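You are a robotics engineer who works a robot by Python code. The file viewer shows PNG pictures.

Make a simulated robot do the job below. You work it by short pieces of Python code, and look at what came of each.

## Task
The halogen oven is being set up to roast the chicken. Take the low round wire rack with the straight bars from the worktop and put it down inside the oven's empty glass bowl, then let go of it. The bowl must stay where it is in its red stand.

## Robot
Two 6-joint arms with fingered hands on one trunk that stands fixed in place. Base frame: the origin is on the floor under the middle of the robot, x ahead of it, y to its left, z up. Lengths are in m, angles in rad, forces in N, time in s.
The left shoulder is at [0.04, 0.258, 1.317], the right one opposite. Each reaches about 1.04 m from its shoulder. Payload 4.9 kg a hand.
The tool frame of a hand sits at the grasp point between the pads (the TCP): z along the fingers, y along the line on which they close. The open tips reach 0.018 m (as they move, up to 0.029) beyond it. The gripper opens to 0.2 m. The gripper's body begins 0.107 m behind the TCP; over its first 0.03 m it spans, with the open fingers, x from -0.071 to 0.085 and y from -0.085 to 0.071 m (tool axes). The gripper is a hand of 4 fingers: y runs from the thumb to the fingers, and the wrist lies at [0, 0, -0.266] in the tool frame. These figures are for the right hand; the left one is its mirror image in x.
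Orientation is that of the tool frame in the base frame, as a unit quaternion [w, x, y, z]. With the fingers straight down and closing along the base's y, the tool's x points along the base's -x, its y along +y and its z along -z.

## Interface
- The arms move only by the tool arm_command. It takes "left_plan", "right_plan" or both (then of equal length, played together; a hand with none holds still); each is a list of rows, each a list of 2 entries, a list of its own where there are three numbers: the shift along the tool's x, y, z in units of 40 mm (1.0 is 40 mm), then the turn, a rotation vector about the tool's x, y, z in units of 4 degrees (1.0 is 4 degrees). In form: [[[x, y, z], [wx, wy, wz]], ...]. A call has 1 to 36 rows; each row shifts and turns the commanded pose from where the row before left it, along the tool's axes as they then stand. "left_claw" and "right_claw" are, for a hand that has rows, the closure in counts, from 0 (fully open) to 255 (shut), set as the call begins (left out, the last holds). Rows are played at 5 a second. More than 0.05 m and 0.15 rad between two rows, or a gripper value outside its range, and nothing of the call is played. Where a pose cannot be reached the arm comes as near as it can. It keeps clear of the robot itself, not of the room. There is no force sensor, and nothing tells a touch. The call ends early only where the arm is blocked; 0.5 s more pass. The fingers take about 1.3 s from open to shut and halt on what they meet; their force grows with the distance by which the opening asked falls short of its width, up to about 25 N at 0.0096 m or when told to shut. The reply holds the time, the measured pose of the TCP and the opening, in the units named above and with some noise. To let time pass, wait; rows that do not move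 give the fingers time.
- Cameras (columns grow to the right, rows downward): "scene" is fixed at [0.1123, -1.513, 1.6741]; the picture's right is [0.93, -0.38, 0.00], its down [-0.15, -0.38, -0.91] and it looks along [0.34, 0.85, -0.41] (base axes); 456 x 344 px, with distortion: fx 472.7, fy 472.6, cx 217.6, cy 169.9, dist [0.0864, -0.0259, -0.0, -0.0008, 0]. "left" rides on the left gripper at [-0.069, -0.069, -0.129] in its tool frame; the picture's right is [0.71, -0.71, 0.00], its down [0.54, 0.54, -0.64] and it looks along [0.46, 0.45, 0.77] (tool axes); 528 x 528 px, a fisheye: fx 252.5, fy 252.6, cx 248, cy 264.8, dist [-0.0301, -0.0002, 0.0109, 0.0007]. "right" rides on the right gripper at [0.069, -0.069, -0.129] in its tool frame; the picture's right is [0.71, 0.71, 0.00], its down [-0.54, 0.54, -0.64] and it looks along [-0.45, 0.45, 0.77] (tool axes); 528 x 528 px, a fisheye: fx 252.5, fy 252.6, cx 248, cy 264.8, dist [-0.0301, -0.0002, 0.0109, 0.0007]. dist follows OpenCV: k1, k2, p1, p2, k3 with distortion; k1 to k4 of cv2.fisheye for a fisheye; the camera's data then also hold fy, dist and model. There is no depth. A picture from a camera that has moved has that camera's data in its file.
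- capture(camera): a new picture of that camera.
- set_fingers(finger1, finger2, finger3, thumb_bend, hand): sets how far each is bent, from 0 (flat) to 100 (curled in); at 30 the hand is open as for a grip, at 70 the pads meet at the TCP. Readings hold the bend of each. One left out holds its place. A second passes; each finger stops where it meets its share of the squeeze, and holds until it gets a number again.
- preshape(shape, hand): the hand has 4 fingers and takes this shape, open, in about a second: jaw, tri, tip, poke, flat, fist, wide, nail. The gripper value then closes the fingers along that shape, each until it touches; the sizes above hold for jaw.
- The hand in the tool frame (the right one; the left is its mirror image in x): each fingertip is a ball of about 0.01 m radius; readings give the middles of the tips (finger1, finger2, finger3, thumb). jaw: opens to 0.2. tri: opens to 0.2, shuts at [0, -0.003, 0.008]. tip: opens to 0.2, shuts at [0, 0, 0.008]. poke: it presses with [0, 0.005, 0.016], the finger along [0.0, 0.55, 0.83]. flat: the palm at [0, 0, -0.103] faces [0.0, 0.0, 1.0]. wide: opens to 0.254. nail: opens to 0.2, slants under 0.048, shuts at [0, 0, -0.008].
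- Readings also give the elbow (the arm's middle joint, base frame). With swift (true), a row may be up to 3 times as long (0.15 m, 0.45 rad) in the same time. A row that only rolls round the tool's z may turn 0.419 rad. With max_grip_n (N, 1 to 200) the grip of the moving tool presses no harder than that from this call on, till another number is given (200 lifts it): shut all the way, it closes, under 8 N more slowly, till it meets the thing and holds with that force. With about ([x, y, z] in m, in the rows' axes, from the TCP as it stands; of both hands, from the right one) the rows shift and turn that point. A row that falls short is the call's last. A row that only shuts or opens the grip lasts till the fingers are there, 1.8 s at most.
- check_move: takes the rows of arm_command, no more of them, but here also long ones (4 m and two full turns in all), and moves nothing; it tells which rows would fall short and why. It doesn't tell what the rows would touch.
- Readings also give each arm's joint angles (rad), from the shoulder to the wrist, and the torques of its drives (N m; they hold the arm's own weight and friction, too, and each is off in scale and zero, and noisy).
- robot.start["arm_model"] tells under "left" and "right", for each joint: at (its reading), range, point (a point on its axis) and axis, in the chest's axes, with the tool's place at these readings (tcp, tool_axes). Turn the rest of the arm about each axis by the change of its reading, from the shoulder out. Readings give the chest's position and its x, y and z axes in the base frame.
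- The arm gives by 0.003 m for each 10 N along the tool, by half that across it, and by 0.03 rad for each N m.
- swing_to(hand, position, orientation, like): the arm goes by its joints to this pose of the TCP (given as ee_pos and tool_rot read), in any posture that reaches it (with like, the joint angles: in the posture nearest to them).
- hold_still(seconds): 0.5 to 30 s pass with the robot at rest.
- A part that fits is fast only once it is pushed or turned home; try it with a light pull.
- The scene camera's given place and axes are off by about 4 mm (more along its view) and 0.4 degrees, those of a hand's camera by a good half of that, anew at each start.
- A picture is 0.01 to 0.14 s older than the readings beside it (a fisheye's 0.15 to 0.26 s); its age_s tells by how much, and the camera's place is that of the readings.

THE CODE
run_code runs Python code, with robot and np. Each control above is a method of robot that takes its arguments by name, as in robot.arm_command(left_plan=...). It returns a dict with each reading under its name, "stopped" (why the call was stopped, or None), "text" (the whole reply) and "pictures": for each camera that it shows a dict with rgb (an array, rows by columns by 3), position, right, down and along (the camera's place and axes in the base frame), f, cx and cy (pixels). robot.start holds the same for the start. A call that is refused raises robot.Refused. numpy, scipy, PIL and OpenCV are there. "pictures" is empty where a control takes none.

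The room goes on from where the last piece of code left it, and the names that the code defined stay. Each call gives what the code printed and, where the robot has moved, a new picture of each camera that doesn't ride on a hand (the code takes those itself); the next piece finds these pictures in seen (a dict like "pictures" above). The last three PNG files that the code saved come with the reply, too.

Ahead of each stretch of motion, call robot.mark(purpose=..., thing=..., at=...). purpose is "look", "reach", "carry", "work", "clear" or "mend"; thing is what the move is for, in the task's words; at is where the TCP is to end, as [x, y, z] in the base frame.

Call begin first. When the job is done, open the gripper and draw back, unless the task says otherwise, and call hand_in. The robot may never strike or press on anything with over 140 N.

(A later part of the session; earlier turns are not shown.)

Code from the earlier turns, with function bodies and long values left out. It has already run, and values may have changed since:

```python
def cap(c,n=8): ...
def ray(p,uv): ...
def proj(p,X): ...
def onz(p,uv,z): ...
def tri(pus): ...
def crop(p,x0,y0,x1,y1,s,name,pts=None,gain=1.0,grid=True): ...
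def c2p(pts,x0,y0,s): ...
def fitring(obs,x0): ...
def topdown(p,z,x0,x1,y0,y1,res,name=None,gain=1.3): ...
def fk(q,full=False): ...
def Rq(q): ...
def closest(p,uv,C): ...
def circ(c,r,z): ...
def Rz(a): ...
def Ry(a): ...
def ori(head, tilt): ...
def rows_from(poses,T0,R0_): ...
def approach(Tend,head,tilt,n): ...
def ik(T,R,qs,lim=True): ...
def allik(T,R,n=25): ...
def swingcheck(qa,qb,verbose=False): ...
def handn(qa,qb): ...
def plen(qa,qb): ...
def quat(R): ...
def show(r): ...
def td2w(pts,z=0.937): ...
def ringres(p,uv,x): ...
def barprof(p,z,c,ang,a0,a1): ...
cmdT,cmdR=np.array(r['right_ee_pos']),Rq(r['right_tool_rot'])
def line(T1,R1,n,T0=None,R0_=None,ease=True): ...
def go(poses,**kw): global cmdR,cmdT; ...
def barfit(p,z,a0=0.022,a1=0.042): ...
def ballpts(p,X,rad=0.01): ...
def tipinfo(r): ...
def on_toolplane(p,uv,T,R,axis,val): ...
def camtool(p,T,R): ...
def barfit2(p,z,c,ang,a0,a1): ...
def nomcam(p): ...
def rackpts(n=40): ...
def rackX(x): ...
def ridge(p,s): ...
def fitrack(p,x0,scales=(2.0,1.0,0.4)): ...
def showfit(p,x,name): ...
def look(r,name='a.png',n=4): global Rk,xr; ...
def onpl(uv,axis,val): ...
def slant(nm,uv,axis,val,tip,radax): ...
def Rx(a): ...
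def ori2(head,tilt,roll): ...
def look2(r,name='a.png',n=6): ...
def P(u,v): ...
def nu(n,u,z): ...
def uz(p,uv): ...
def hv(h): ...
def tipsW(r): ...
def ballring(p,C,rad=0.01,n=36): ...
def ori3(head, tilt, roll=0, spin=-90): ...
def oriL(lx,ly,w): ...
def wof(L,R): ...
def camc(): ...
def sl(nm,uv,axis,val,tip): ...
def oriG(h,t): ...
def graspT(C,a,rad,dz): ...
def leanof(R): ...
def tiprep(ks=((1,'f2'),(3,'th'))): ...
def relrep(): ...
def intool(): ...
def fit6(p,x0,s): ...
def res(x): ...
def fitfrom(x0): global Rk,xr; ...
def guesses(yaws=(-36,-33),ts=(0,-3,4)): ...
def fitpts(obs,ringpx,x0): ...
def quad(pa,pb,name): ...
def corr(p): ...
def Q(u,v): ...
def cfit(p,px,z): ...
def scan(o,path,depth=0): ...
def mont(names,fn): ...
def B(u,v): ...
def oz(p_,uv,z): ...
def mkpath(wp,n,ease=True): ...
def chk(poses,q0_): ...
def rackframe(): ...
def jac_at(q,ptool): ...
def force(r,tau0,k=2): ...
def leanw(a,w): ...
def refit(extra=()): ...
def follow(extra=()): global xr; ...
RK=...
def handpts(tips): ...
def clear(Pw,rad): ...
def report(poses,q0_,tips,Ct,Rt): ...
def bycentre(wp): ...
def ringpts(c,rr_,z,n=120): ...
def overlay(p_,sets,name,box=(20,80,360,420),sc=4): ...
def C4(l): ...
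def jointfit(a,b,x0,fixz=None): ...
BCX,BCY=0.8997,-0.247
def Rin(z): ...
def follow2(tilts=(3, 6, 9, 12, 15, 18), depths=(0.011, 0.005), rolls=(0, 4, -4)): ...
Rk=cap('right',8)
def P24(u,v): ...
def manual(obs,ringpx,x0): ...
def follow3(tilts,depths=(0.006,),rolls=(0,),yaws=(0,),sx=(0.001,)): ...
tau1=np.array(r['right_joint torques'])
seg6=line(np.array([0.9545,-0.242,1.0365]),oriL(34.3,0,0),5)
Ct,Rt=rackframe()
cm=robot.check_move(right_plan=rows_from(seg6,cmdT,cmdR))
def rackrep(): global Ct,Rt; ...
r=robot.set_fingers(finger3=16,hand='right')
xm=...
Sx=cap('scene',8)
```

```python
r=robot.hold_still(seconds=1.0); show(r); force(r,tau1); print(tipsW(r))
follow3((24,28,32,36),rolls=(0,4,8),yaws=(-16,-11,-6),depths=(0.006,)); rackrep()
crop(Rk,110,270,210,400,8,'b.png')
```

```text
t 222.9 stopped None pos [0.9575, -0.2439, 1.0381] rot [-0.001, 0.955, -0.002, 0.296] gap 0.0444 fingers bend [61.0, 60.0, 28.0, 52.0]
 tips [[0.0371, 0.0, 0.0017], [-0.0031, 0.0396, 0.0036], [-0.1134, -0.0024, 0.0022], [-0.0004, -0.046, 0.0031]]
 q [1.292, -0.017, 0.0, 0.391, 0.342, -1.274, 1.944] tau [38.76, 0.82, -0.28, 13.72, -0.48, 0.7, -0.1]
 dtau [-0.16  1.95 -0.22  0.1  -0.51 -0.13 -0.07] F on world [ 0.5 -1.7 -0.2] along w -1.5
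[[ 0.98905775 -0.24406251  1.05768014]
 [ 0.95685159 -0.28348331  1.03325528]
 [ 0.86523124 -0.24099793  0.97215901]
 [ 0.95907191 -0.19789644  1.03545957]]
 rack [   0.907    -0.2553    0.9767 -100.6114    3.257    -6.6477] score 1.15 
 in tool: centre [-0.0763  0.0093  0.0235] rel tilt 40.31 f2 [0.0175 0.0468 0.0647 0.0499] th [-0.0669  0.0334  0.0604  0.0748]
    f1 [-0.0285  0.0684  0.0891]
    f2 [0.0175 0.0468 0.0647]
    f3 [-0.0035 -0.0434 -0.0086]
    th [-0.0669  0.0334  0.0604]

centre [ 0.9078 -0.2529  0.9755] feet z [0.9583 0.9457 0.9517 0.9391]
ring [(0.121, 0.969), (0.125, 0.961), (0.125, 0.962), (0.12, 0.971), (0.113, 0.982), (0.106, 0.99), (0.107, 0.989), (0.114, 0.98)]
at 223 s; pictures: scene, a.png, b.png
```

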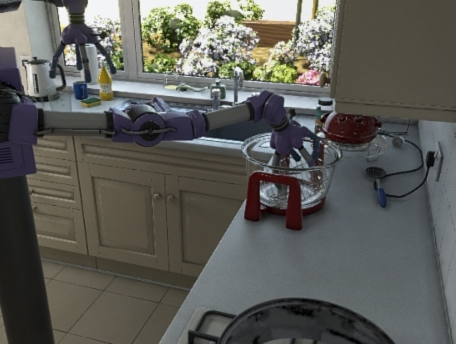

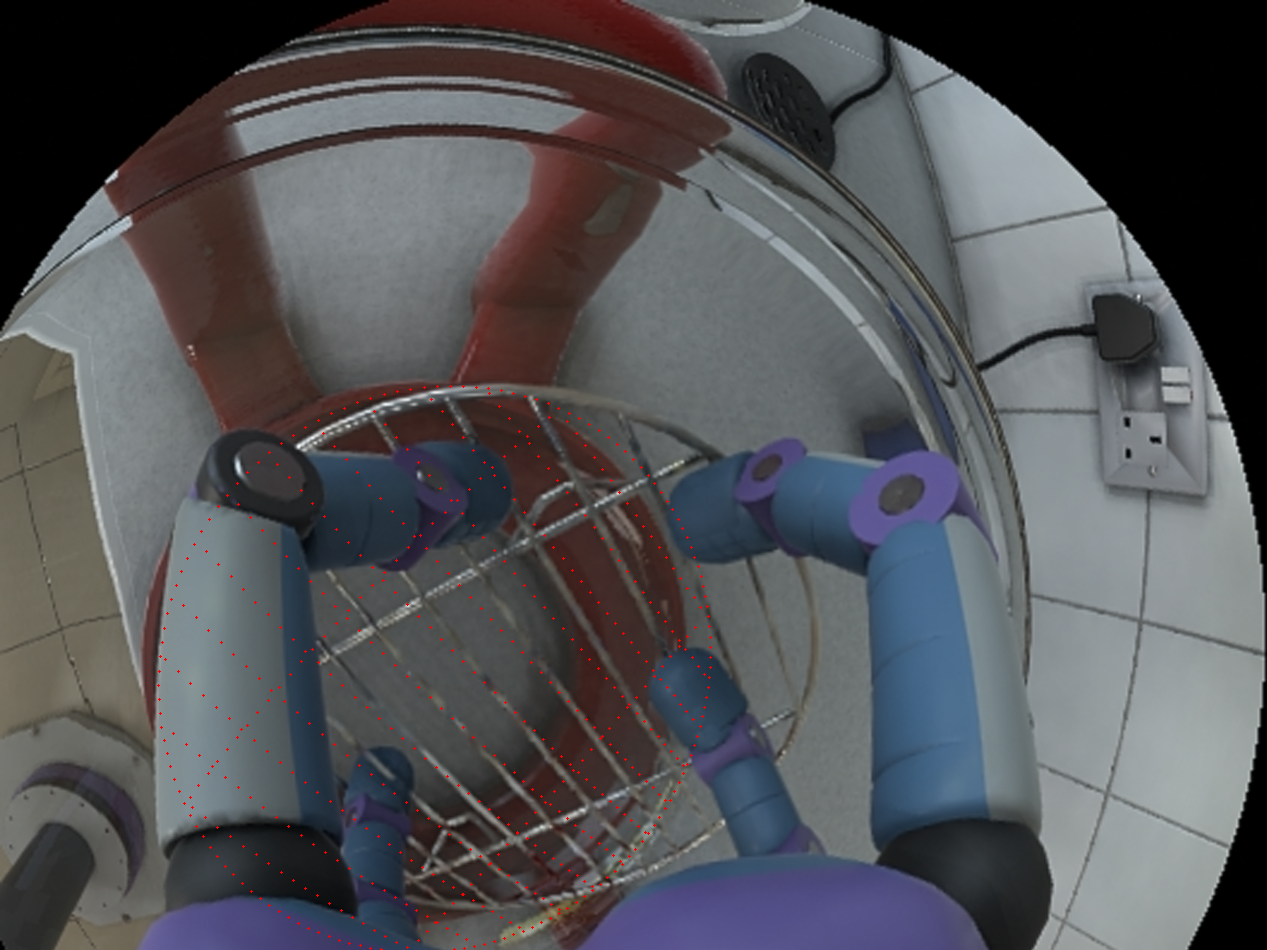

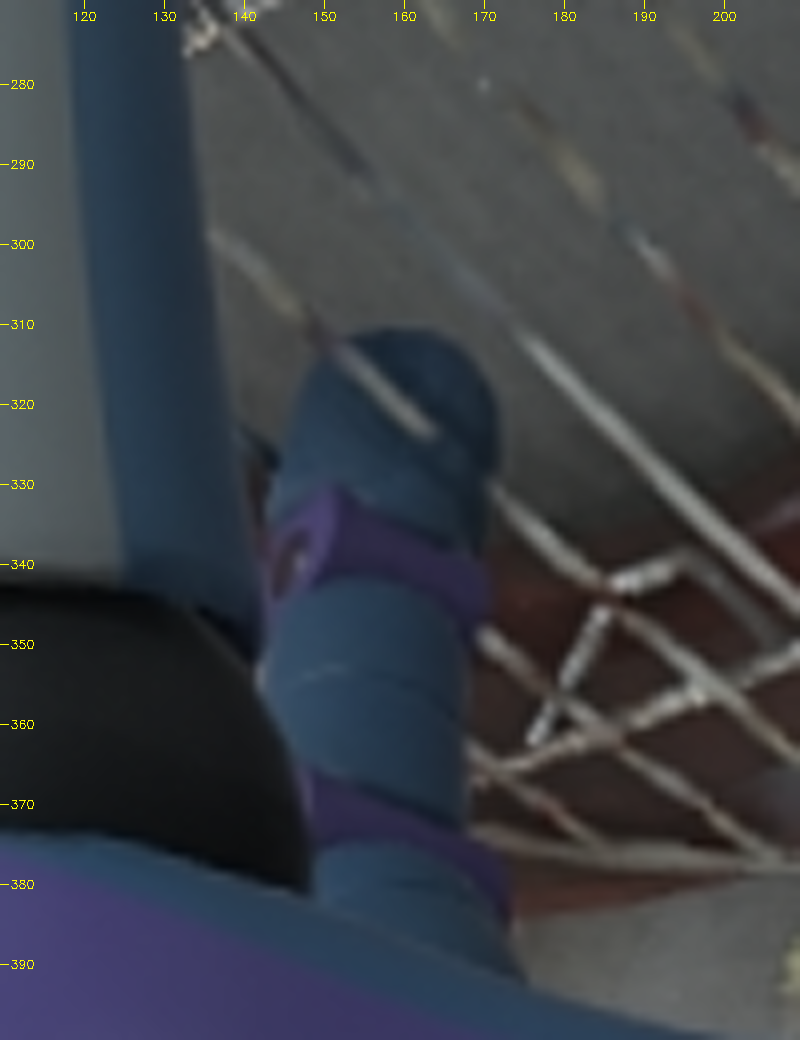

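```python
xm=manual([((-0.057,0.0999,0),(716,453)),((0.057,0.0999,0),(793,712))],
          [(300,445),(380,406),(480,388),(600,403),(690,440),(808,580),(815,660),(785,745),(700,835),(560,897),(480,908),(420,905)],[0.91,-0.265,1.0,-108,9,21])
fitfrom([xm]); rackrep()
crop(Rk,130,150,360,390,5,'b.png')
Sx=cap('scene',8); crop(Sx,220,100,360,240,7,'c.png')
```

```text
[   0.9061   -0.2619    1.0002 -107.5479   12.0458   20.0282] rms 0.94
 rack [   0.9067   -0.2612    1.0003 -106.2573   11.0986   23.1462] score 2.2 [np.float64(2.2)]
 in tool: centre [-0.0632  0.0152  0.0039] rel tilt 9.04 f2 [0.0029 0.0639 0.0111 0.0639] th [-0.0787  0.0381  0.007   0.0874]
    f1 [-0.0478  0.0879  0.017 ]
    f2 [0.0029 0.0639 0.0111]
    f3 [ 0.0002 -0.0527 -0.0073]
    th [-0.0787  0.0381  0.007 ]
centre [ 0.9075 -0.2588  0.9991] feet z [0.9646 1.0071 0.9425 0.985 ]
ring [(0.124, 0.976), (0.13, 1.015), (0.119, 1.044), (0.109, 1.047), (0.106, 1.022), (0.102, 0.983), (0.096, 0.954), (0.106, 0.951)]
at 223 s; pictures: a.png, b.png, c.png
```

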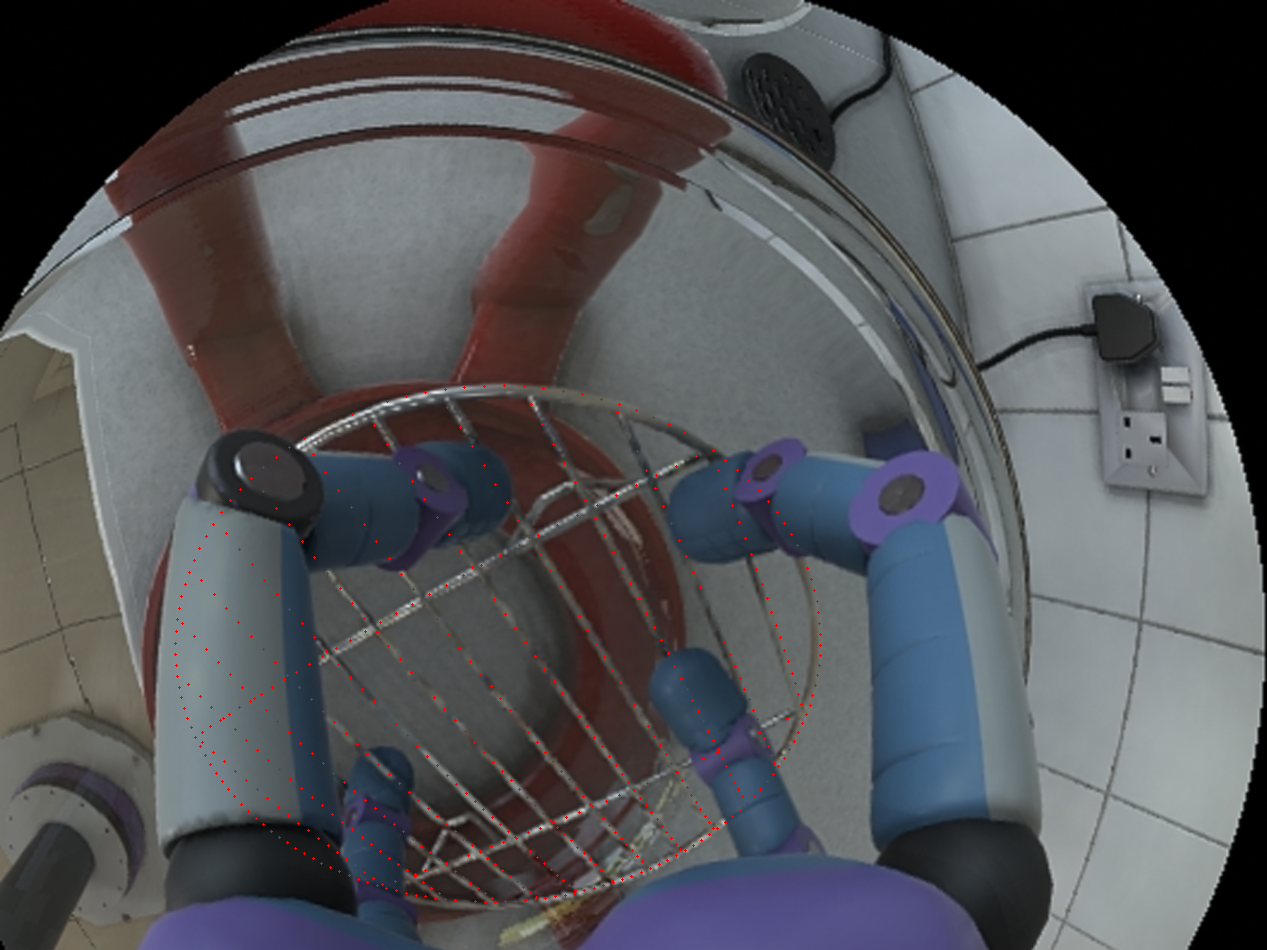

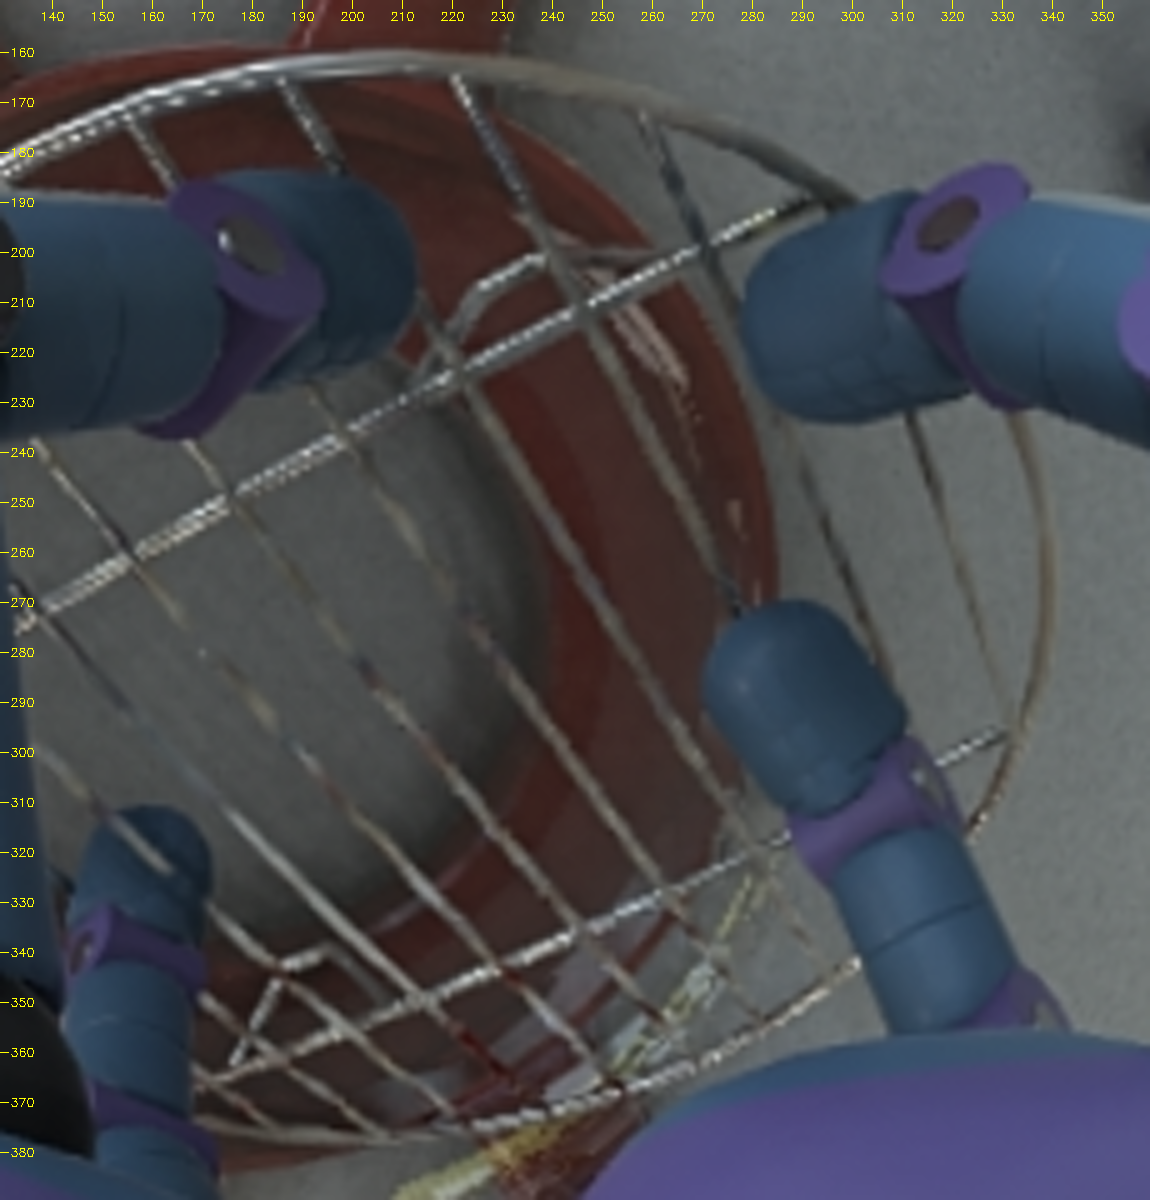

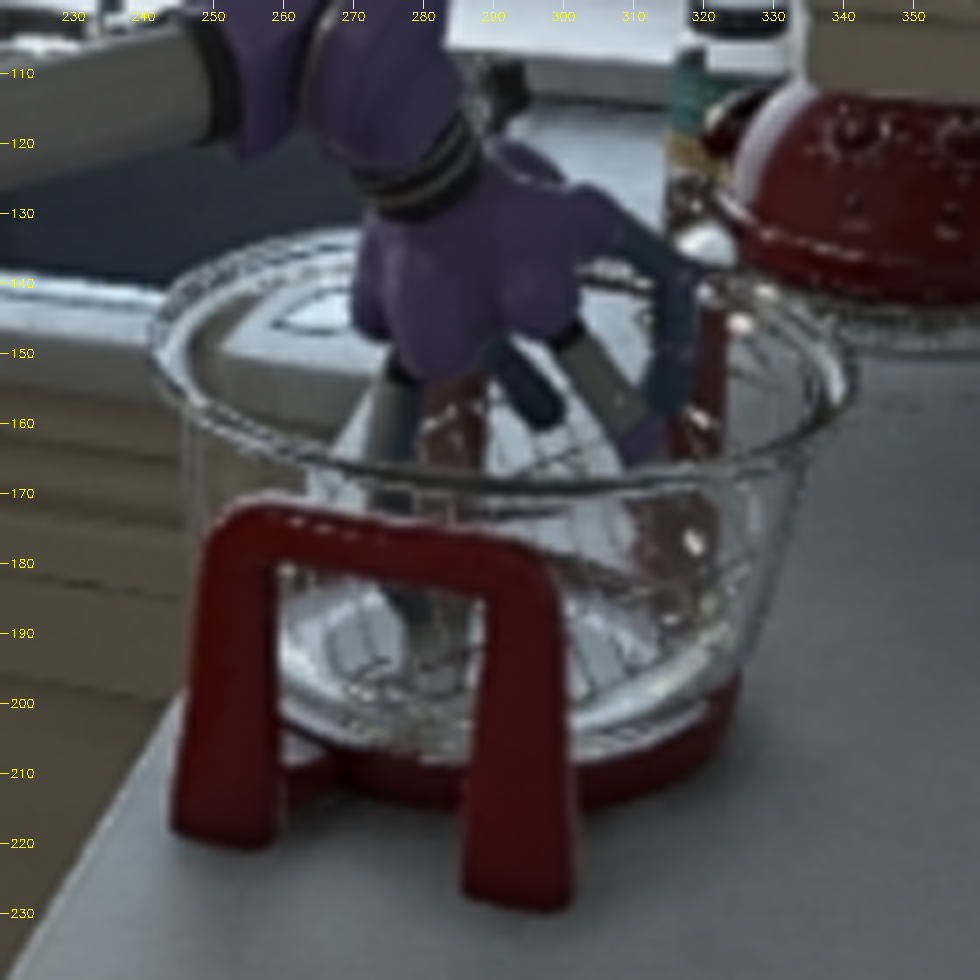

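```python
robot.mark(purpose="clear", thing="low round wire rack", at=[0.9295,-0.243,1.023])
seg7=line(np.array([0.927,-0.2405,1.0215]),oriL(28,0,0),6,ease=False)
seg7=seg7+[seg7[-1]]
cm=robot.check_move(right_plan=rows_from(seg7,cmdT,cmdR)); print(cm['text'])
if 'every row is in reach' in cm['text']:
    r=go(seg7,right_claw=170); force(r,tau1); print(tipsW(r))
    gs=[[x_,y_,0.969+0.06*np.sin(np.radians(t_))+dz,ya,1,t_] for x_ in (0.897,0.904,0.911) for (y_,ya) in ((-0.246,-94),(-0.252,-100)) for t_,dz in ((0,0),(19,0.006))]
    fitfrom(gs); rackrep()
    Sx=cap('scene',8); crop(Sx,220,100,360,240,7,'c.png')
```

```text
every row is in reach
right fingertips at the last pose, as now bent (base frame): [[0.963, -0.244, 1.038], [0.928, -0.283, 1.018], [0.831, -0.241, 0.967], [0.931, -0.198, 1.02]]
t 224.8 stopped None pos [0.9294, -0.2423, 1.0225] rot [-0.002, 0.97, -0.003, 0.243] gap 0.0849 wide bend [72.0, 67.0, 39.0, 57.0]
 tips [[0.016, -0.0002, -0.0044], [0.0121, 0.0239, -0.0013], [-0.086, -0.0047, 0.013], [0.0, -0.031, -0.0007]]
 q [1.26, -0.019, 0.0, 0.452, 0.401, -1.443, 2.009] tau [38.97, -1.73, -0.05, 13.42, -0.07, 0.76, -0.06]
 err [ 0.0024 -0.0018  0.001 ] [ 0.31 -0.13 -0.28]
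 dtau [ 0.05 -0.6   0.01 -0.2  -0.1  -0.07 -0.03] F on world [-0.1 -0.2 -0.1] along w -0.3
[[ 0.94143666 -0.24221934  1.0339242 ]
 [ 0.93934199 -0.26628471  1.02922313]
 [ 0.85971    -0.2369845   0.9705179 ]
 [ 0.92922028 -0.2113025   1.02328281]]
 rack [   0.8997   -0.2527    0.9968 -102.6341   -0.6797   21.7799] score 3.78 [np.float64(1.34), np.float64(1.78), np.float64(1.92), np.float64(3.78), np.float64(1.34), np.float64(1.03), np.float64(2.0), np.float64(3.78), np.float64(1.36), np.float64(0.89), np.float64(2.22), np.float64(1.75)]
 in tool: centre [-0.0389  0.0063  0.0088] rel tilt 7.05 f2 [0.0091 0.0522 0.0146 0.053 ] th [-0.0424  0.0298  0.0177  0.0518]
    f1 [-0.0148  0.051   0.0204]
    f2 [0.0091 0.0522 0.0146]
    f3 [-0.0026 -0.0476 -0.0089]
    th [-0.0424  0.0298  0.0177]
centre [ 0.8992 -0.2483  0.9964] feet z [0.9503 0.9909 0.9516 0.9922]
ring [(0.118, 0.998), (0.113, 1.028), (0.108, 1.039), (0.112, 1.026), (0.115, 0.995), (0.112, 0.965), (0.109, 0.953), (0.114, 0.967)]
at 225 s; pictures: scene, a.png, c.png
```

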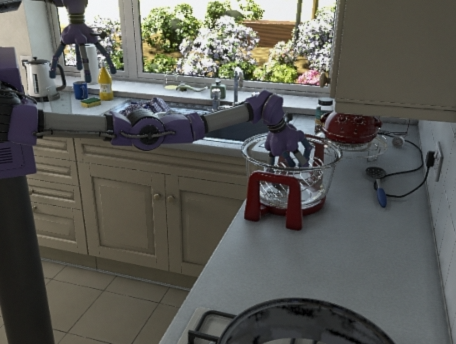

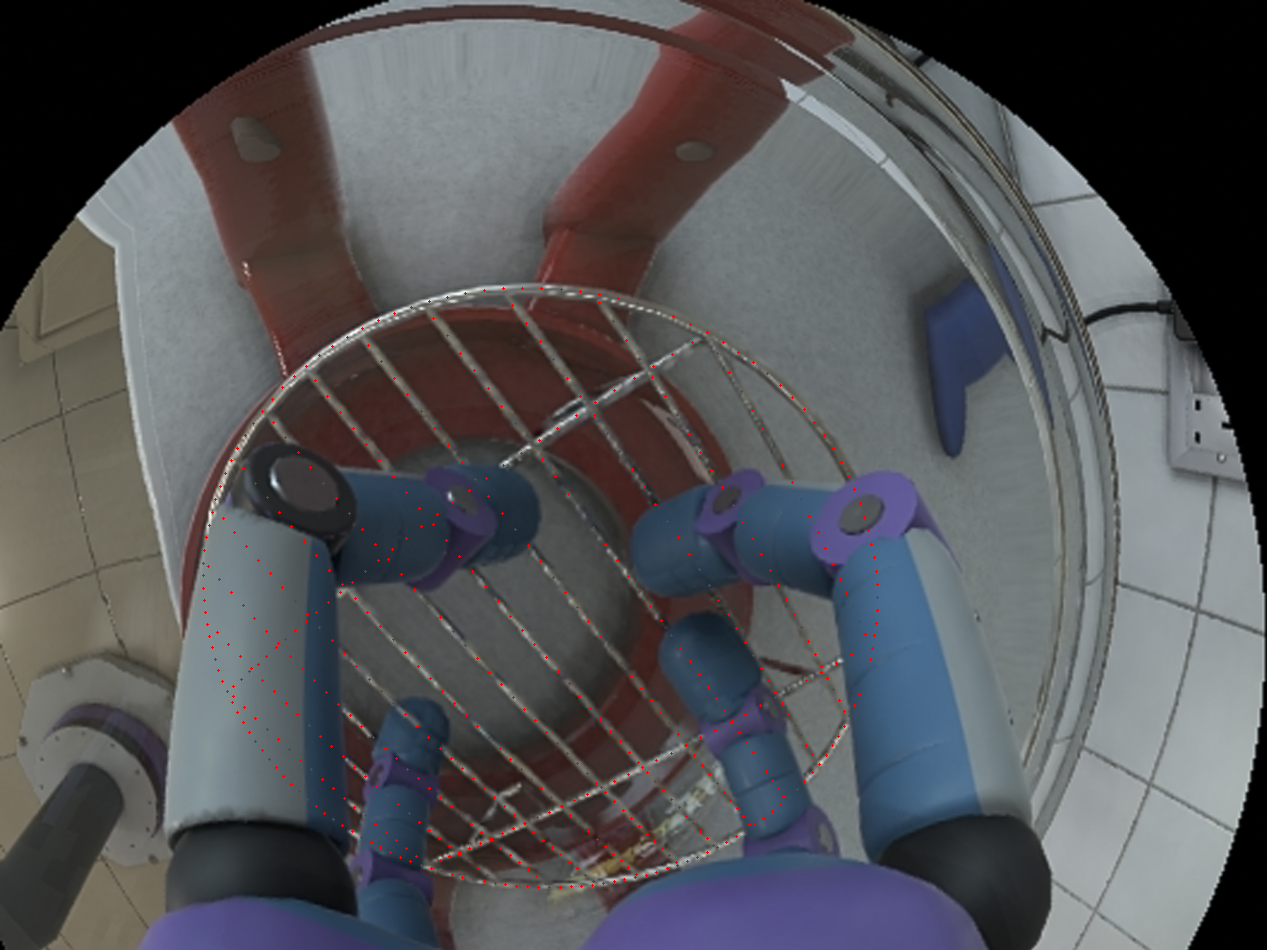

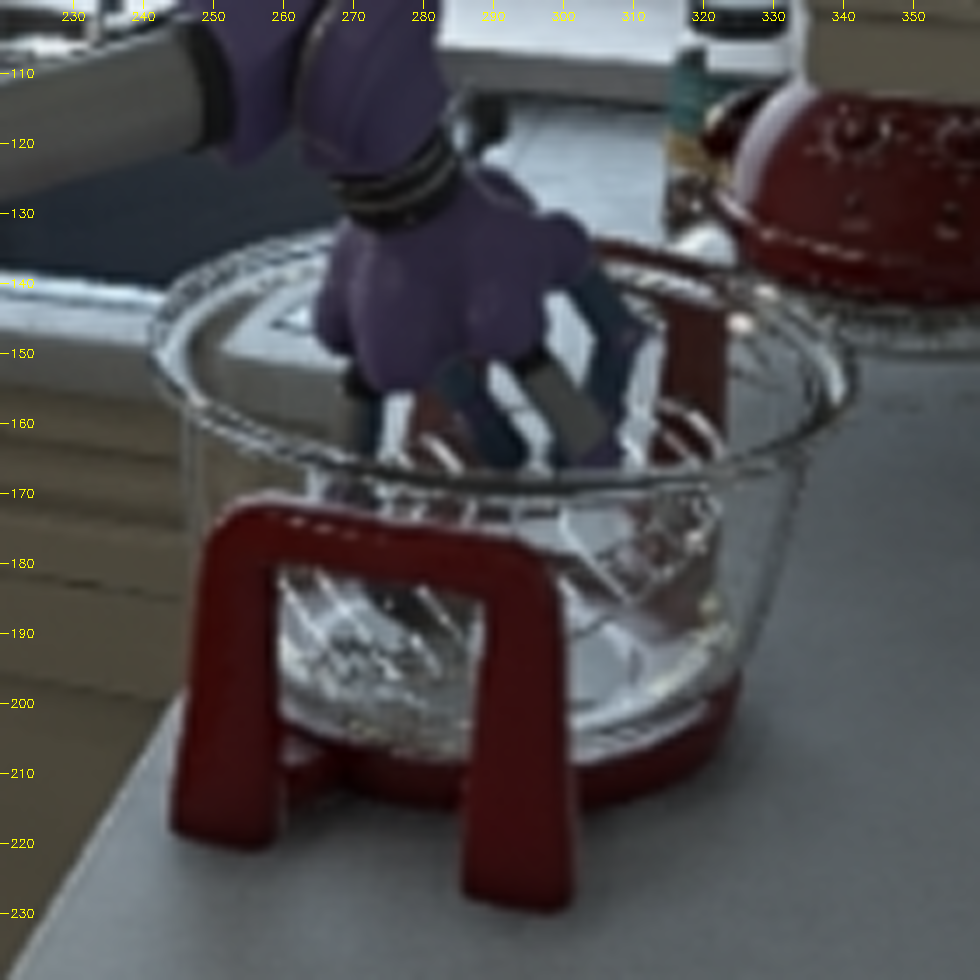

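```python
robot.mark(purpose="mend", thing="low round wire rack", at=[0.957,-0.238,1.043])
crop(Rk,130,250,230,380,8,'c.png')
seg8=line(np.array([0.9545,-0.2355,1.042]),oriL(34.3,0,0),5)
cm=robot.check_move(right_plan=rows_from(seg8,cmdT,cmdR)); print(cm['text'])
if 'every row is in reach' in cm['text']:
    r=go(seg8); force(r,tau1)
    follow3((1,4,7,10),rolls=(-3,0,3),yaws=(-13,-9),depths=(0.009,)); rackrep()
    crop(Rk,130,250,230,380,8,'b.png')
```

```text
every row is in reach
right fingertips at the last pose, as now bent (base frame): [[0.968, -0.239, 1.055], [0.966, -0.263, 1.05], [0.893, -0.233, 0.984], [0.957, -0.208, 1.043]]
t 226.4 stopped None pos [0.9574, -0.2405, 1.0416] rot [0.0, 0.956, -0.002, 0.292] gap 0.0911 wide bend [65.0, 63.0, 38.0, 55.0]
 tips [[0.0279, 0.0004, 0.0001], [0.0057, 0.0321, 0.0031], [-0.0901, -0.0028, 0.0108], [0.0003, -0.0403, 0.0039]]
 q [1.319, -0.026, 0.0, 0.349, 0.328, -1.265, 1.955] tau [39.41, -1.76, -0.28, 13.69, 0.09, 0.9, 0.01]
 err [ 0.0029 -0.005  -0.0004] [ 0.07  0.33 -0.22]
 dtau [ 0.49 -0.63 -0.22  0.07  0.06  0.07  0.04] F on world [0.  0.3 0.3] along w 0.3
 rack [   0.9268   -0.2518    1.013  -104.2823    1.9307   25.6177] score 3.71 
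 in tool: centre [-0.0423  0.0106  0.0089] rel tilt 8.68 f2 [0.011  0.0505 0.0113 0.0517] th [-0.0581  0.0286  0.0152  0.0648]
    f1 [-0.0243  0.0642  0.02  ]
    f2 [0.011  0.0505 0.0113]
    f3 [-0.0027 -0.049  -0.0081]
    th [-0.0581  0.0286  0.0152]

centre [ 0.9273 -0.2509  1.0106] feet z [0.9644 1.0119 0.9606 1.008 ]
ring [(0.117, 1.007), (0.13, 1.043), (0.133, 1.061), (0.132, 1.049), (0.123, 1.015), (0.098, 0.978), (0.078, 0.96), (0.091, 0.972)]
at 226 s; pictures: scene, c.png, a.png, b.png
```

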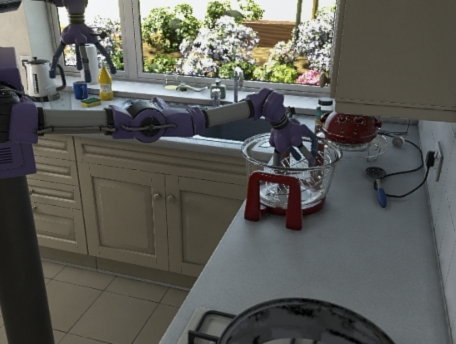

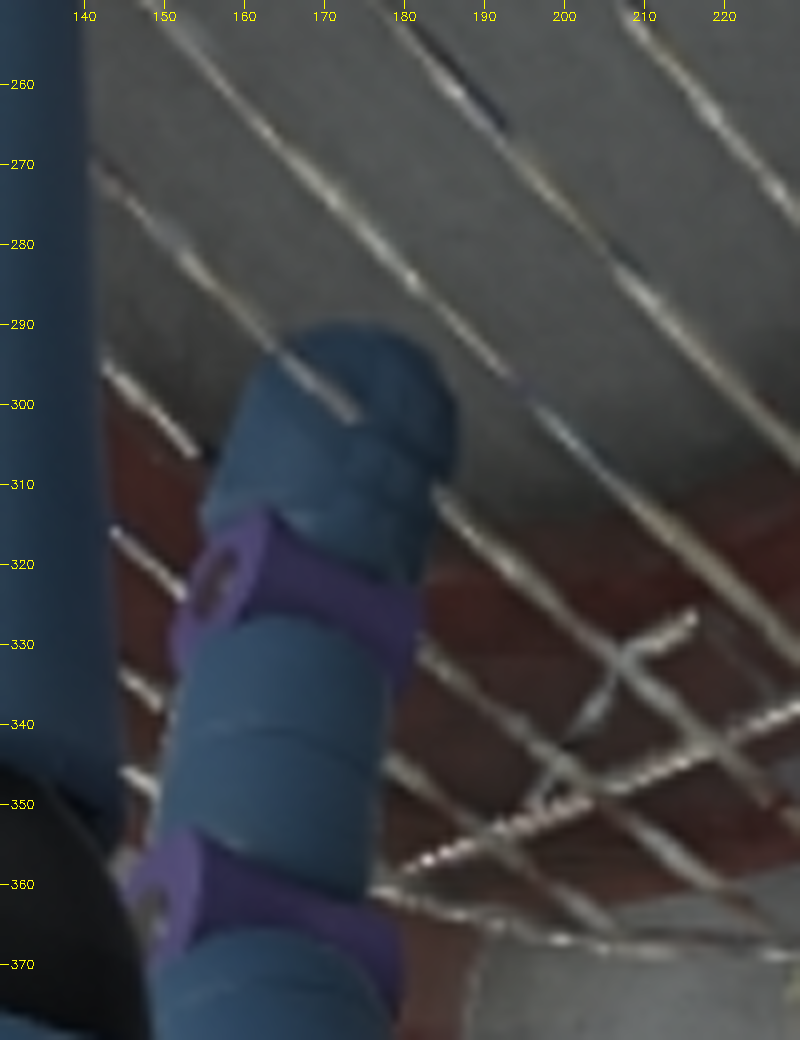

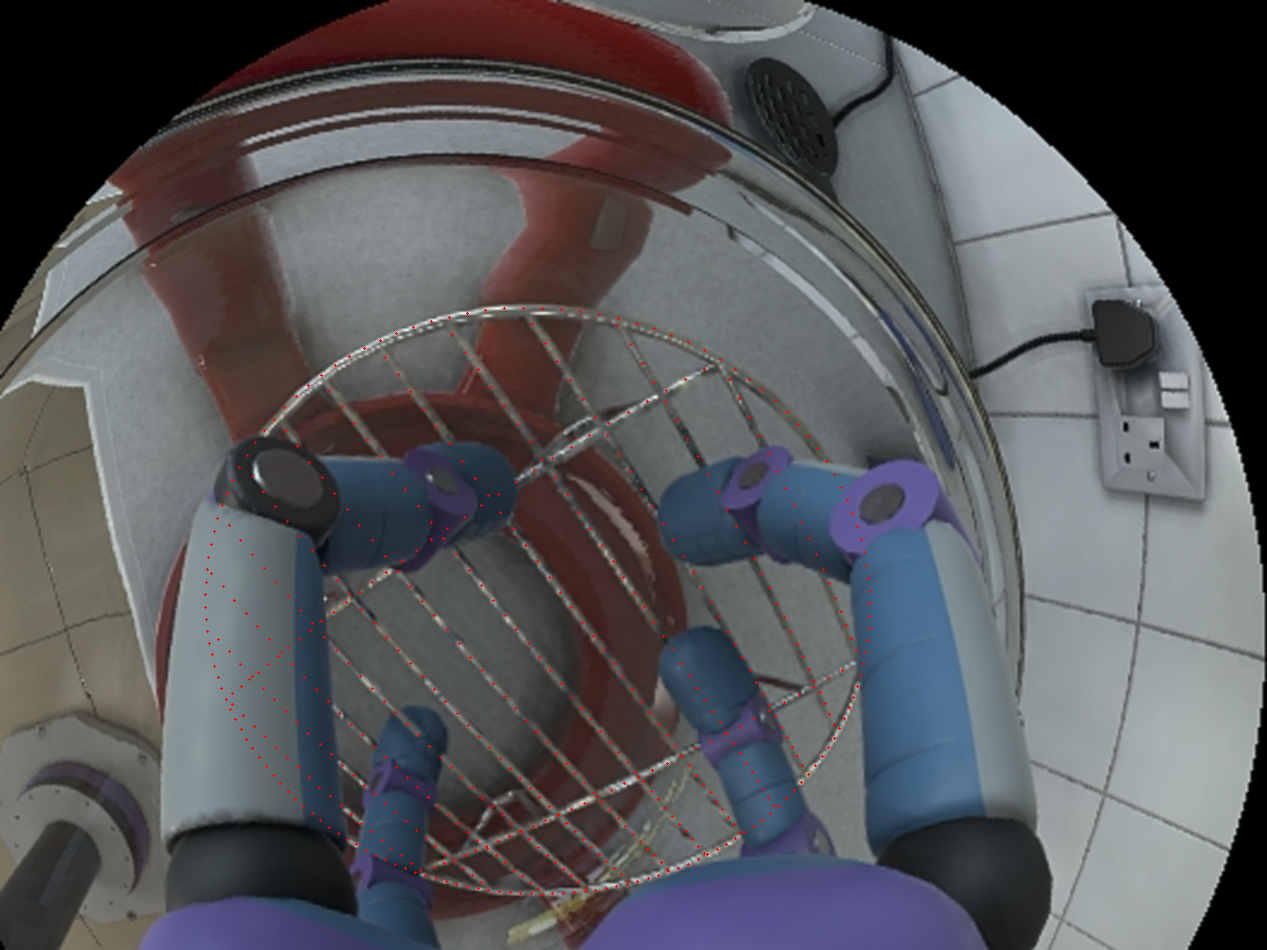

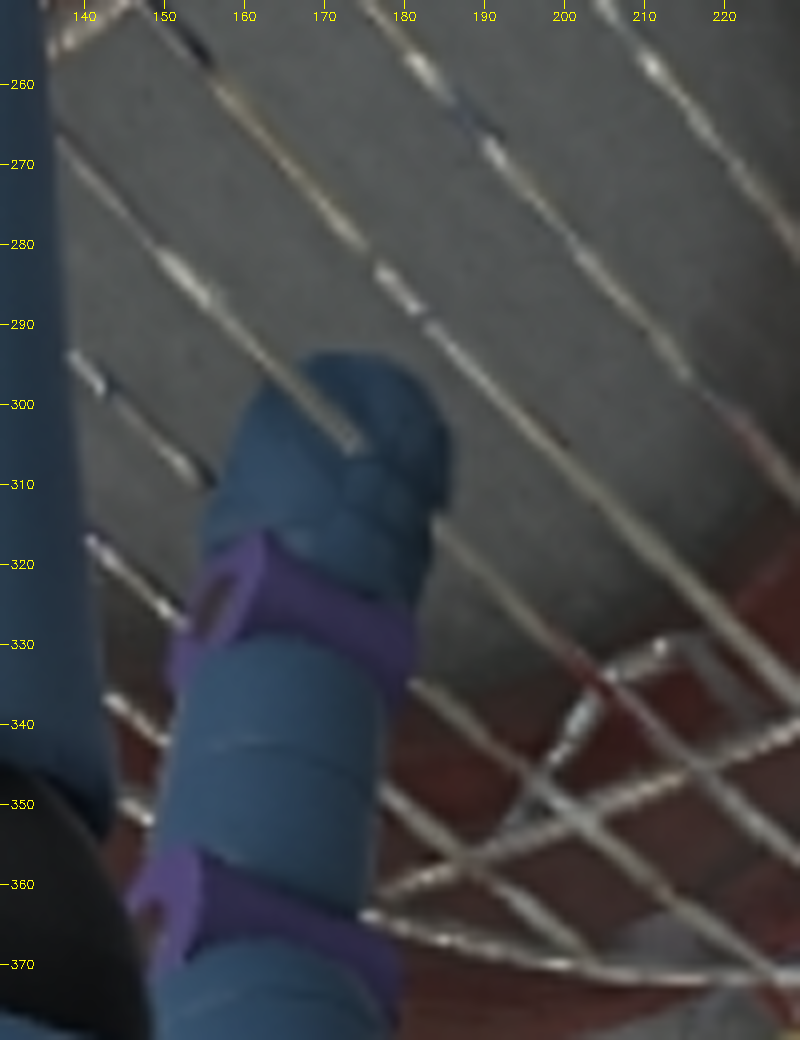

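```python
r=robot.set_fingers(finger3=16,hand='right'); show(r); force(r,tau1); print(tipsW(r))
follow3((10,16,22,28,34),rolls=(-4,0,5),yaws=(-16,-9,-2),depths=(0.009,)); rackrep()
crop(Rk,110,270,210,400,8,'b.png')
```

```text
t 227.7 stopped None pos [0.9576, -0.2404, 1.0415] rot [0.0, 0.956, -0.002, 0.293] gap 0.0222 fingers bend [71.0, 71.0, 15.0, 57.0]
 tips [[0.0172, -0.0001, -0.0025], [0.0002, 0.0158, -0.0041], [-0.1328, -0.0075, -0.0046], [0.0003, -0.0331, 0.0017]]
 q [1.318, -0.026, 0.0, 0.353, 0.328, -1.265, 1.955] tau [38.6, -1.6, -0.13, 14.12, -0.03, 0.92, -0.02]
 dtau [-0.32 -0.47 -0.07  0.5  -0.06  0.09  0.01] F on world [ 0.4 -0.1  0.2] along w 0.0
[[ 0.97044558 -0.24036286  1.05320853]
 [ 0.95540785 -0.25619583  1.04498943]
 [ 0.84505852 -0.23238673  0.97090643]
 [ 0.95892765 -0.20730341  1.04029885]]
 rack [  0.8954  -0.244    0.9801 -99.2905   1.2604  -1.306 ] score 3.18 
 in tool: centre [-0.087   0.003   0.0181] rel tilt 35.21 f2 [0.0019 0.0594 0.0687 0.0595] th [-0.0468  0.0552  0.0628  0.0724]
    f1 [-0.0164  0.0715  0.0768]
    f2 [0.0019 0.0594 0.0687]
    f3 [-0.0022 -0.0515 -0.0081]
    th [-0.0468  0.0552  0.0628]

centre [ 0.8957 -0.2431  0.9777] feet z [0.9533 0.9507 0.9508 0.9482]
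ring [(0.114, 0.975), (0.111, 0.974), (0.112, 0.975), (0.116, 0.978), (0.12, 0.98), (0.122, 0.982), (0.121, 0.98), (0.118, 0.978)]
at 228 s; pictures: scene, a.png, b.png
```

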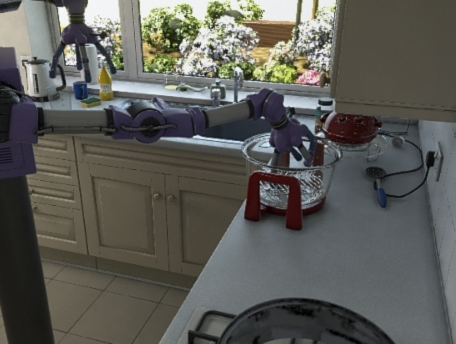

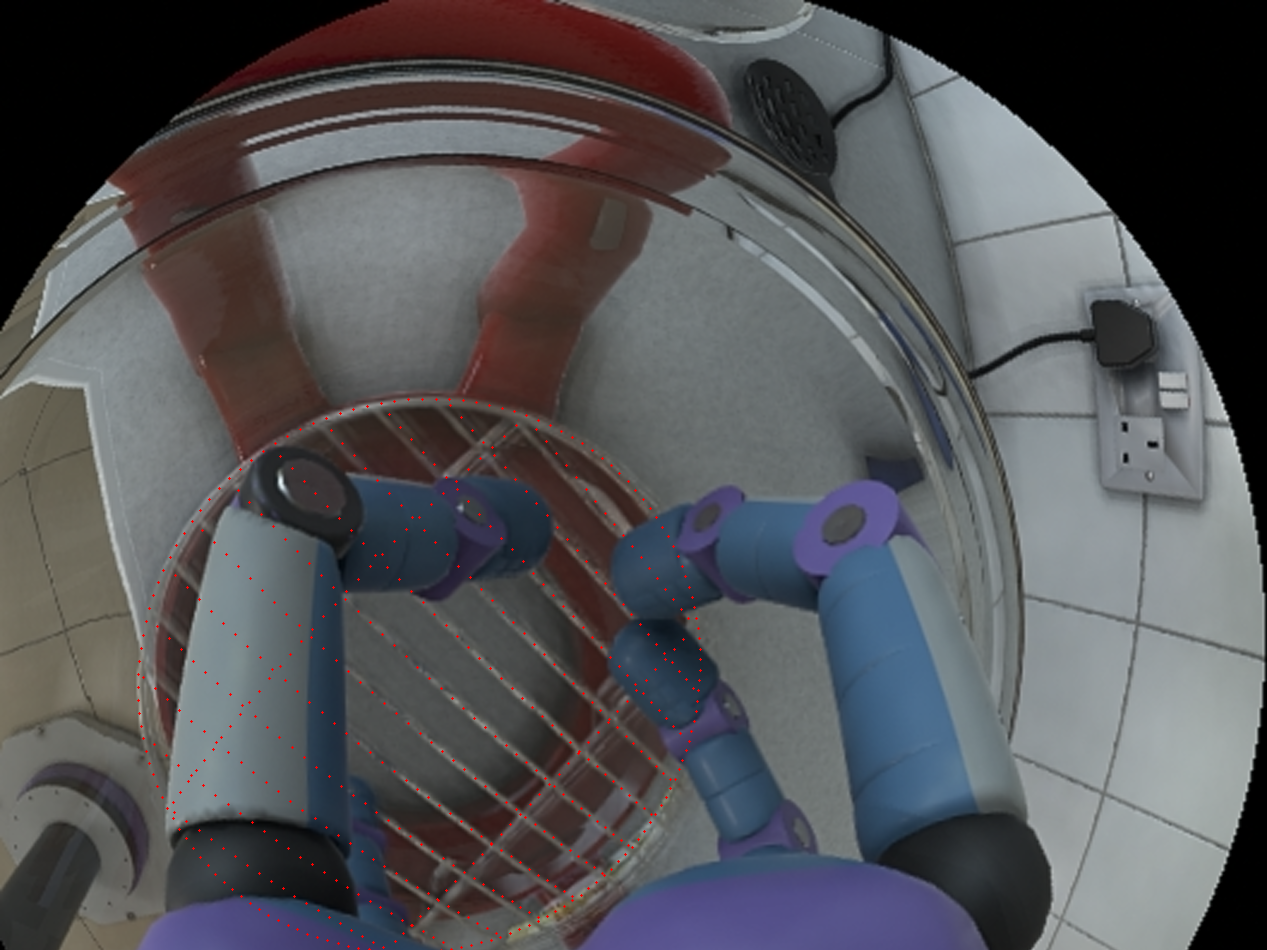

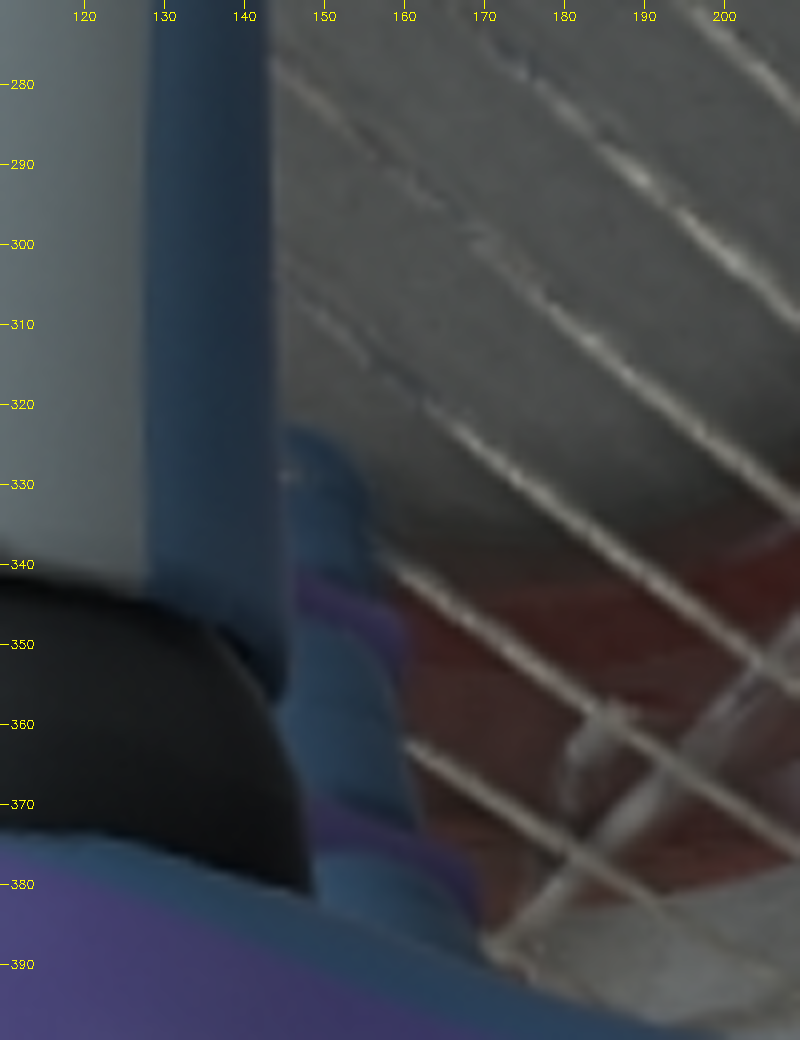

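```python
def tipw(): return tipsW(r)[2]
def poseG(G,L,t3=None,off=None):
    t3=np.array(r['right_fingertips'][2]) if t3 is None else t3
    off=(np.array(r['right_ee_pos'])-cmdT) if off is None else off
    R__=oriL(L,0,0); return (np.array(G)-R__@t3-off,R__)
def pathG(keys,ns,off=None):
    # keys: list of (G,L); ns rows between them
    out=[]
    for (G0,L0),(G1,L1),n in zip(keys[:-1],keys[1:],ns):
        for i in range(1,n+1):
            f_=i/n; out.append(poseG(np.array(G0)*(1-f_)+np.array(G1)*f_,L0*(1-f_)+L1*f_,off=off))
    return out
off0=np.array(r['right_ee_pos'])-cmdT
G0=cmdT+off0+cmdR@np.array(r['right_fingertips'][2]); print(G0,tipw())
dn=np.array([-0.988,0.156,0])
robot.mark(purpose="clear", thing="low round wire rack", at=[0.948,-0.239,1.047])
sg=pathG([(G0,34.3),(G0+0.008*dn+[0,0,0.002],36)],[3],off0)
r=go(sg); force(r,tau1); print(tipw())
follow3((32,35,38,41),rolls=(-3,0,3),yaws=(-9,-5),depths=(0.008,),sx=(-0.002,)); rackrep()
```

```text
[ 0.84530193 -0.2329      0.97046379] [ 0.84505852 -0.23238673  0.97090643]
t 229.0 stopped None pos [0.947, -0.2385, 1.0473] rot [-0.002, 0.951, -0.002, 0.31] gap 0.0222 fingers bend [71.0, 71.0, 16.0, 57.0]
 tips [[0.0172, -0.0001, -0.0025], [0.0002, 0.0158, -0.0041], [-0.1302, -0.008, -0.0025], [0.0003, -0.0331, 0.0017]]
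 q [1.168, -0.028, 0.0, 0.639, 0.372, -1.393, 1.997] tau [37.95, -1.99, -0.28, 14.03, 0.09, 0.9, 0.01]
 err [ 0.0026 -0.0042 -0.    ] [ 0.29 -0.11 -0.15]
 dtau [-0.97 -0.86 -0.22  0.41  0.06  0.07  0.04] F on world [ 0.1  0.3 -0.1] along w 0.3
[ 0.84035993 -0.22985014  0.97263163]
 rack [  0.8912  -0.2386   0.9806 -98.805   -3.1646  -0.7751] score 3.56 
 in tool: centre [-0.0846 -0.0004  0.0206] rel tilt 37.43 f2 [0.0122 0.0548 0.0701 0.0561] th [-0.0369  0.051   0.0684  0.0629]
    f1 [-0.0052  0.0668  0.0801]
    f2 [0.0122 0.0548 0.0701]
    f3 [-0.0005 -0.0509 -0.0089]
    th [-0.0369  0.051   0.0684]

centre [ 0.8908 -0.2376  0.9808] feet z [0.9514 0.9498 0.9578 0.9562]
ring [(0.109, 0.987), (0.104, 0.984), (0.107, 0.979), (0.116, 0.975), (0.125, 0.974), (0.129, 0.977), (0.127, 0.982), (0.119, 0.987)]
at 229 s; pictures: scene, a.png
```

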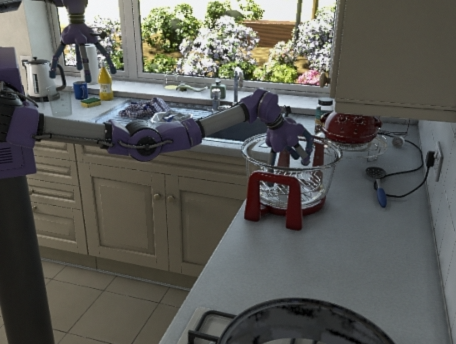

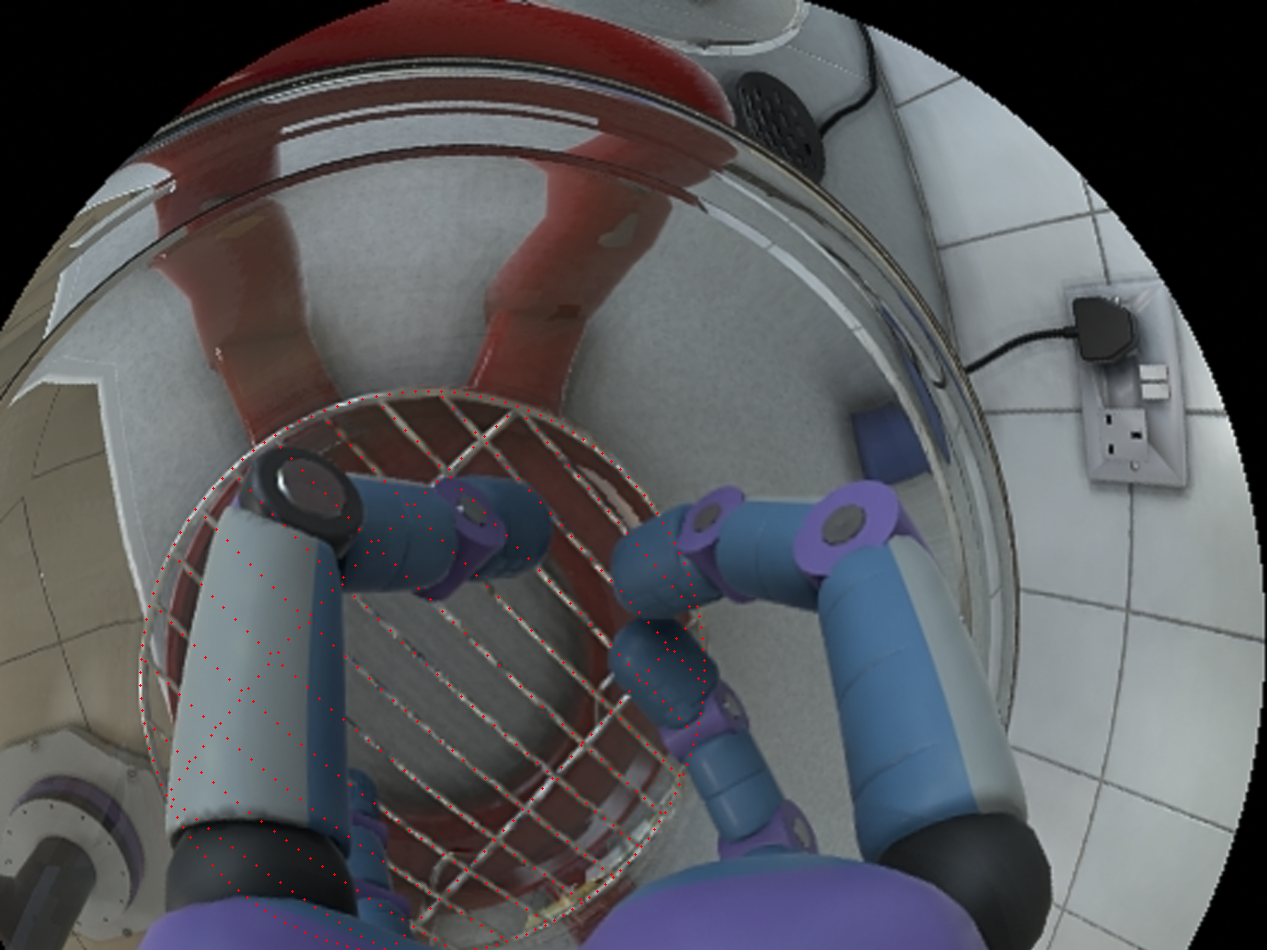

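```python
off0=np.array(r['right_ee_pos'])-cmdT
G1=cmdT+off0+cmdR@np.array(r['right_fingertips'][2])
G2=G1+np.array([-0.005,-0.007,-0.004])
sg=pathG([(G1,36),(G2,37),(G2+[0.001,0,0.001],45)],[2,4],off0)
Ct,Rt=rackframe()
HPt=handpts(r['right_fingertips'])
T_,R__=sg[-1]; Pw=T_+off0+HPt[:,:3]@R__.T; m=Pw[:,2]>1.02
print('hand clearance',clear(Pw[m],HPt[m,3]))
cm=robot.check_move(right_plan=rows_from(sg,cmdT,cmdR)); print(cm['text'])
if 'every row is in reach' in cm['text']:
    robot.mark(purpose="clear", thing="low round wire rack", at=[float(v) for v in np.round(sg[-1][0]+off0,3)])
    r=go(sg); force(r,tau1); print(tipw())
    follow3((38,41,44,47),rolls=(-3,0,3),yaws=(-9,-5),depths=(0.007,),sx=(-0.001,)); rackrep()
    Sx=cap('scene',8); crop(Sx,220,100,360,240,7,'c.png')
```

```text
hand clearance [0.017 0.16  0.178 0.073]
every row is in reach
right fingertips at the last pose, as now bent (base frame): [[0.94, -0.245, 1.075], [0.927, -0.262, 1.064], [0.835, -0.236, 0.971], [0.931, -0.212, 1.06]]
t 230.7 stopped None pos [0.9299, -0.2446, 1.0611] rot [-0.003, 0.924, -0.001, 0.383] gap 0.0222 fingers bend [71.0, 71.0, 16.0, 57.0]
 tips [[0.0172, -0.0001, -0.0025], [0.0002, 0.0158, -0.0041], [-0.131, -0.007, -0.0026], [0.0003, -0.0331, 0.0017]]
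 q [0.949, -0.021, 0.0, 1.016, 0.377, -1.393, 1.981] tau [33.87, -1.37, -0.05, 12.35, 0.16, 0.7, 0.01]
 err [ 0.0024 -0.0033  0.001 ] [ 0.36 -0.03  0.03]
 dtau [-5.05 -0.24  0.01 -1.27  0.13 -0.13  0.04] F on world [ 0.6  0.5 -4.4] along w 0.7
[ 0.835472   -0.23706969  0.97030678]
 rack [  0.8854  -0.2478   0.9851 -99.5815   0.4781   6.5675] score 4.15 
 in tool: centre [-0.0858  0.0008  0.0212] rel tilt 38.48 f2 [0.0073 0.0536 0.0731 0.0541] th [-0.0416  0.0491  0.0694  0.0644]
    f1 [-0.0107  0.0651  0.0827]
    f2 [0.0073 0.0536 0.0731]
    f3 [ 0.0005 -0.0508 -0.0094]
    th [-0.0416  0.0491  0.0694]

centre [ 0.8842 -0.245   0.9854] feet z [0.9529 0.9654 0.9517 0.9642]
ring [(0.118, 0.984), (0.106, 0.994), (0.1, 0.999), (0.105, 0.996), (0.117, 0.987), (0.127, 0.977), (0.132, 0.972), (0.128, 0.975)]
at 231 s; pictures: scene, a.png, c.png
```

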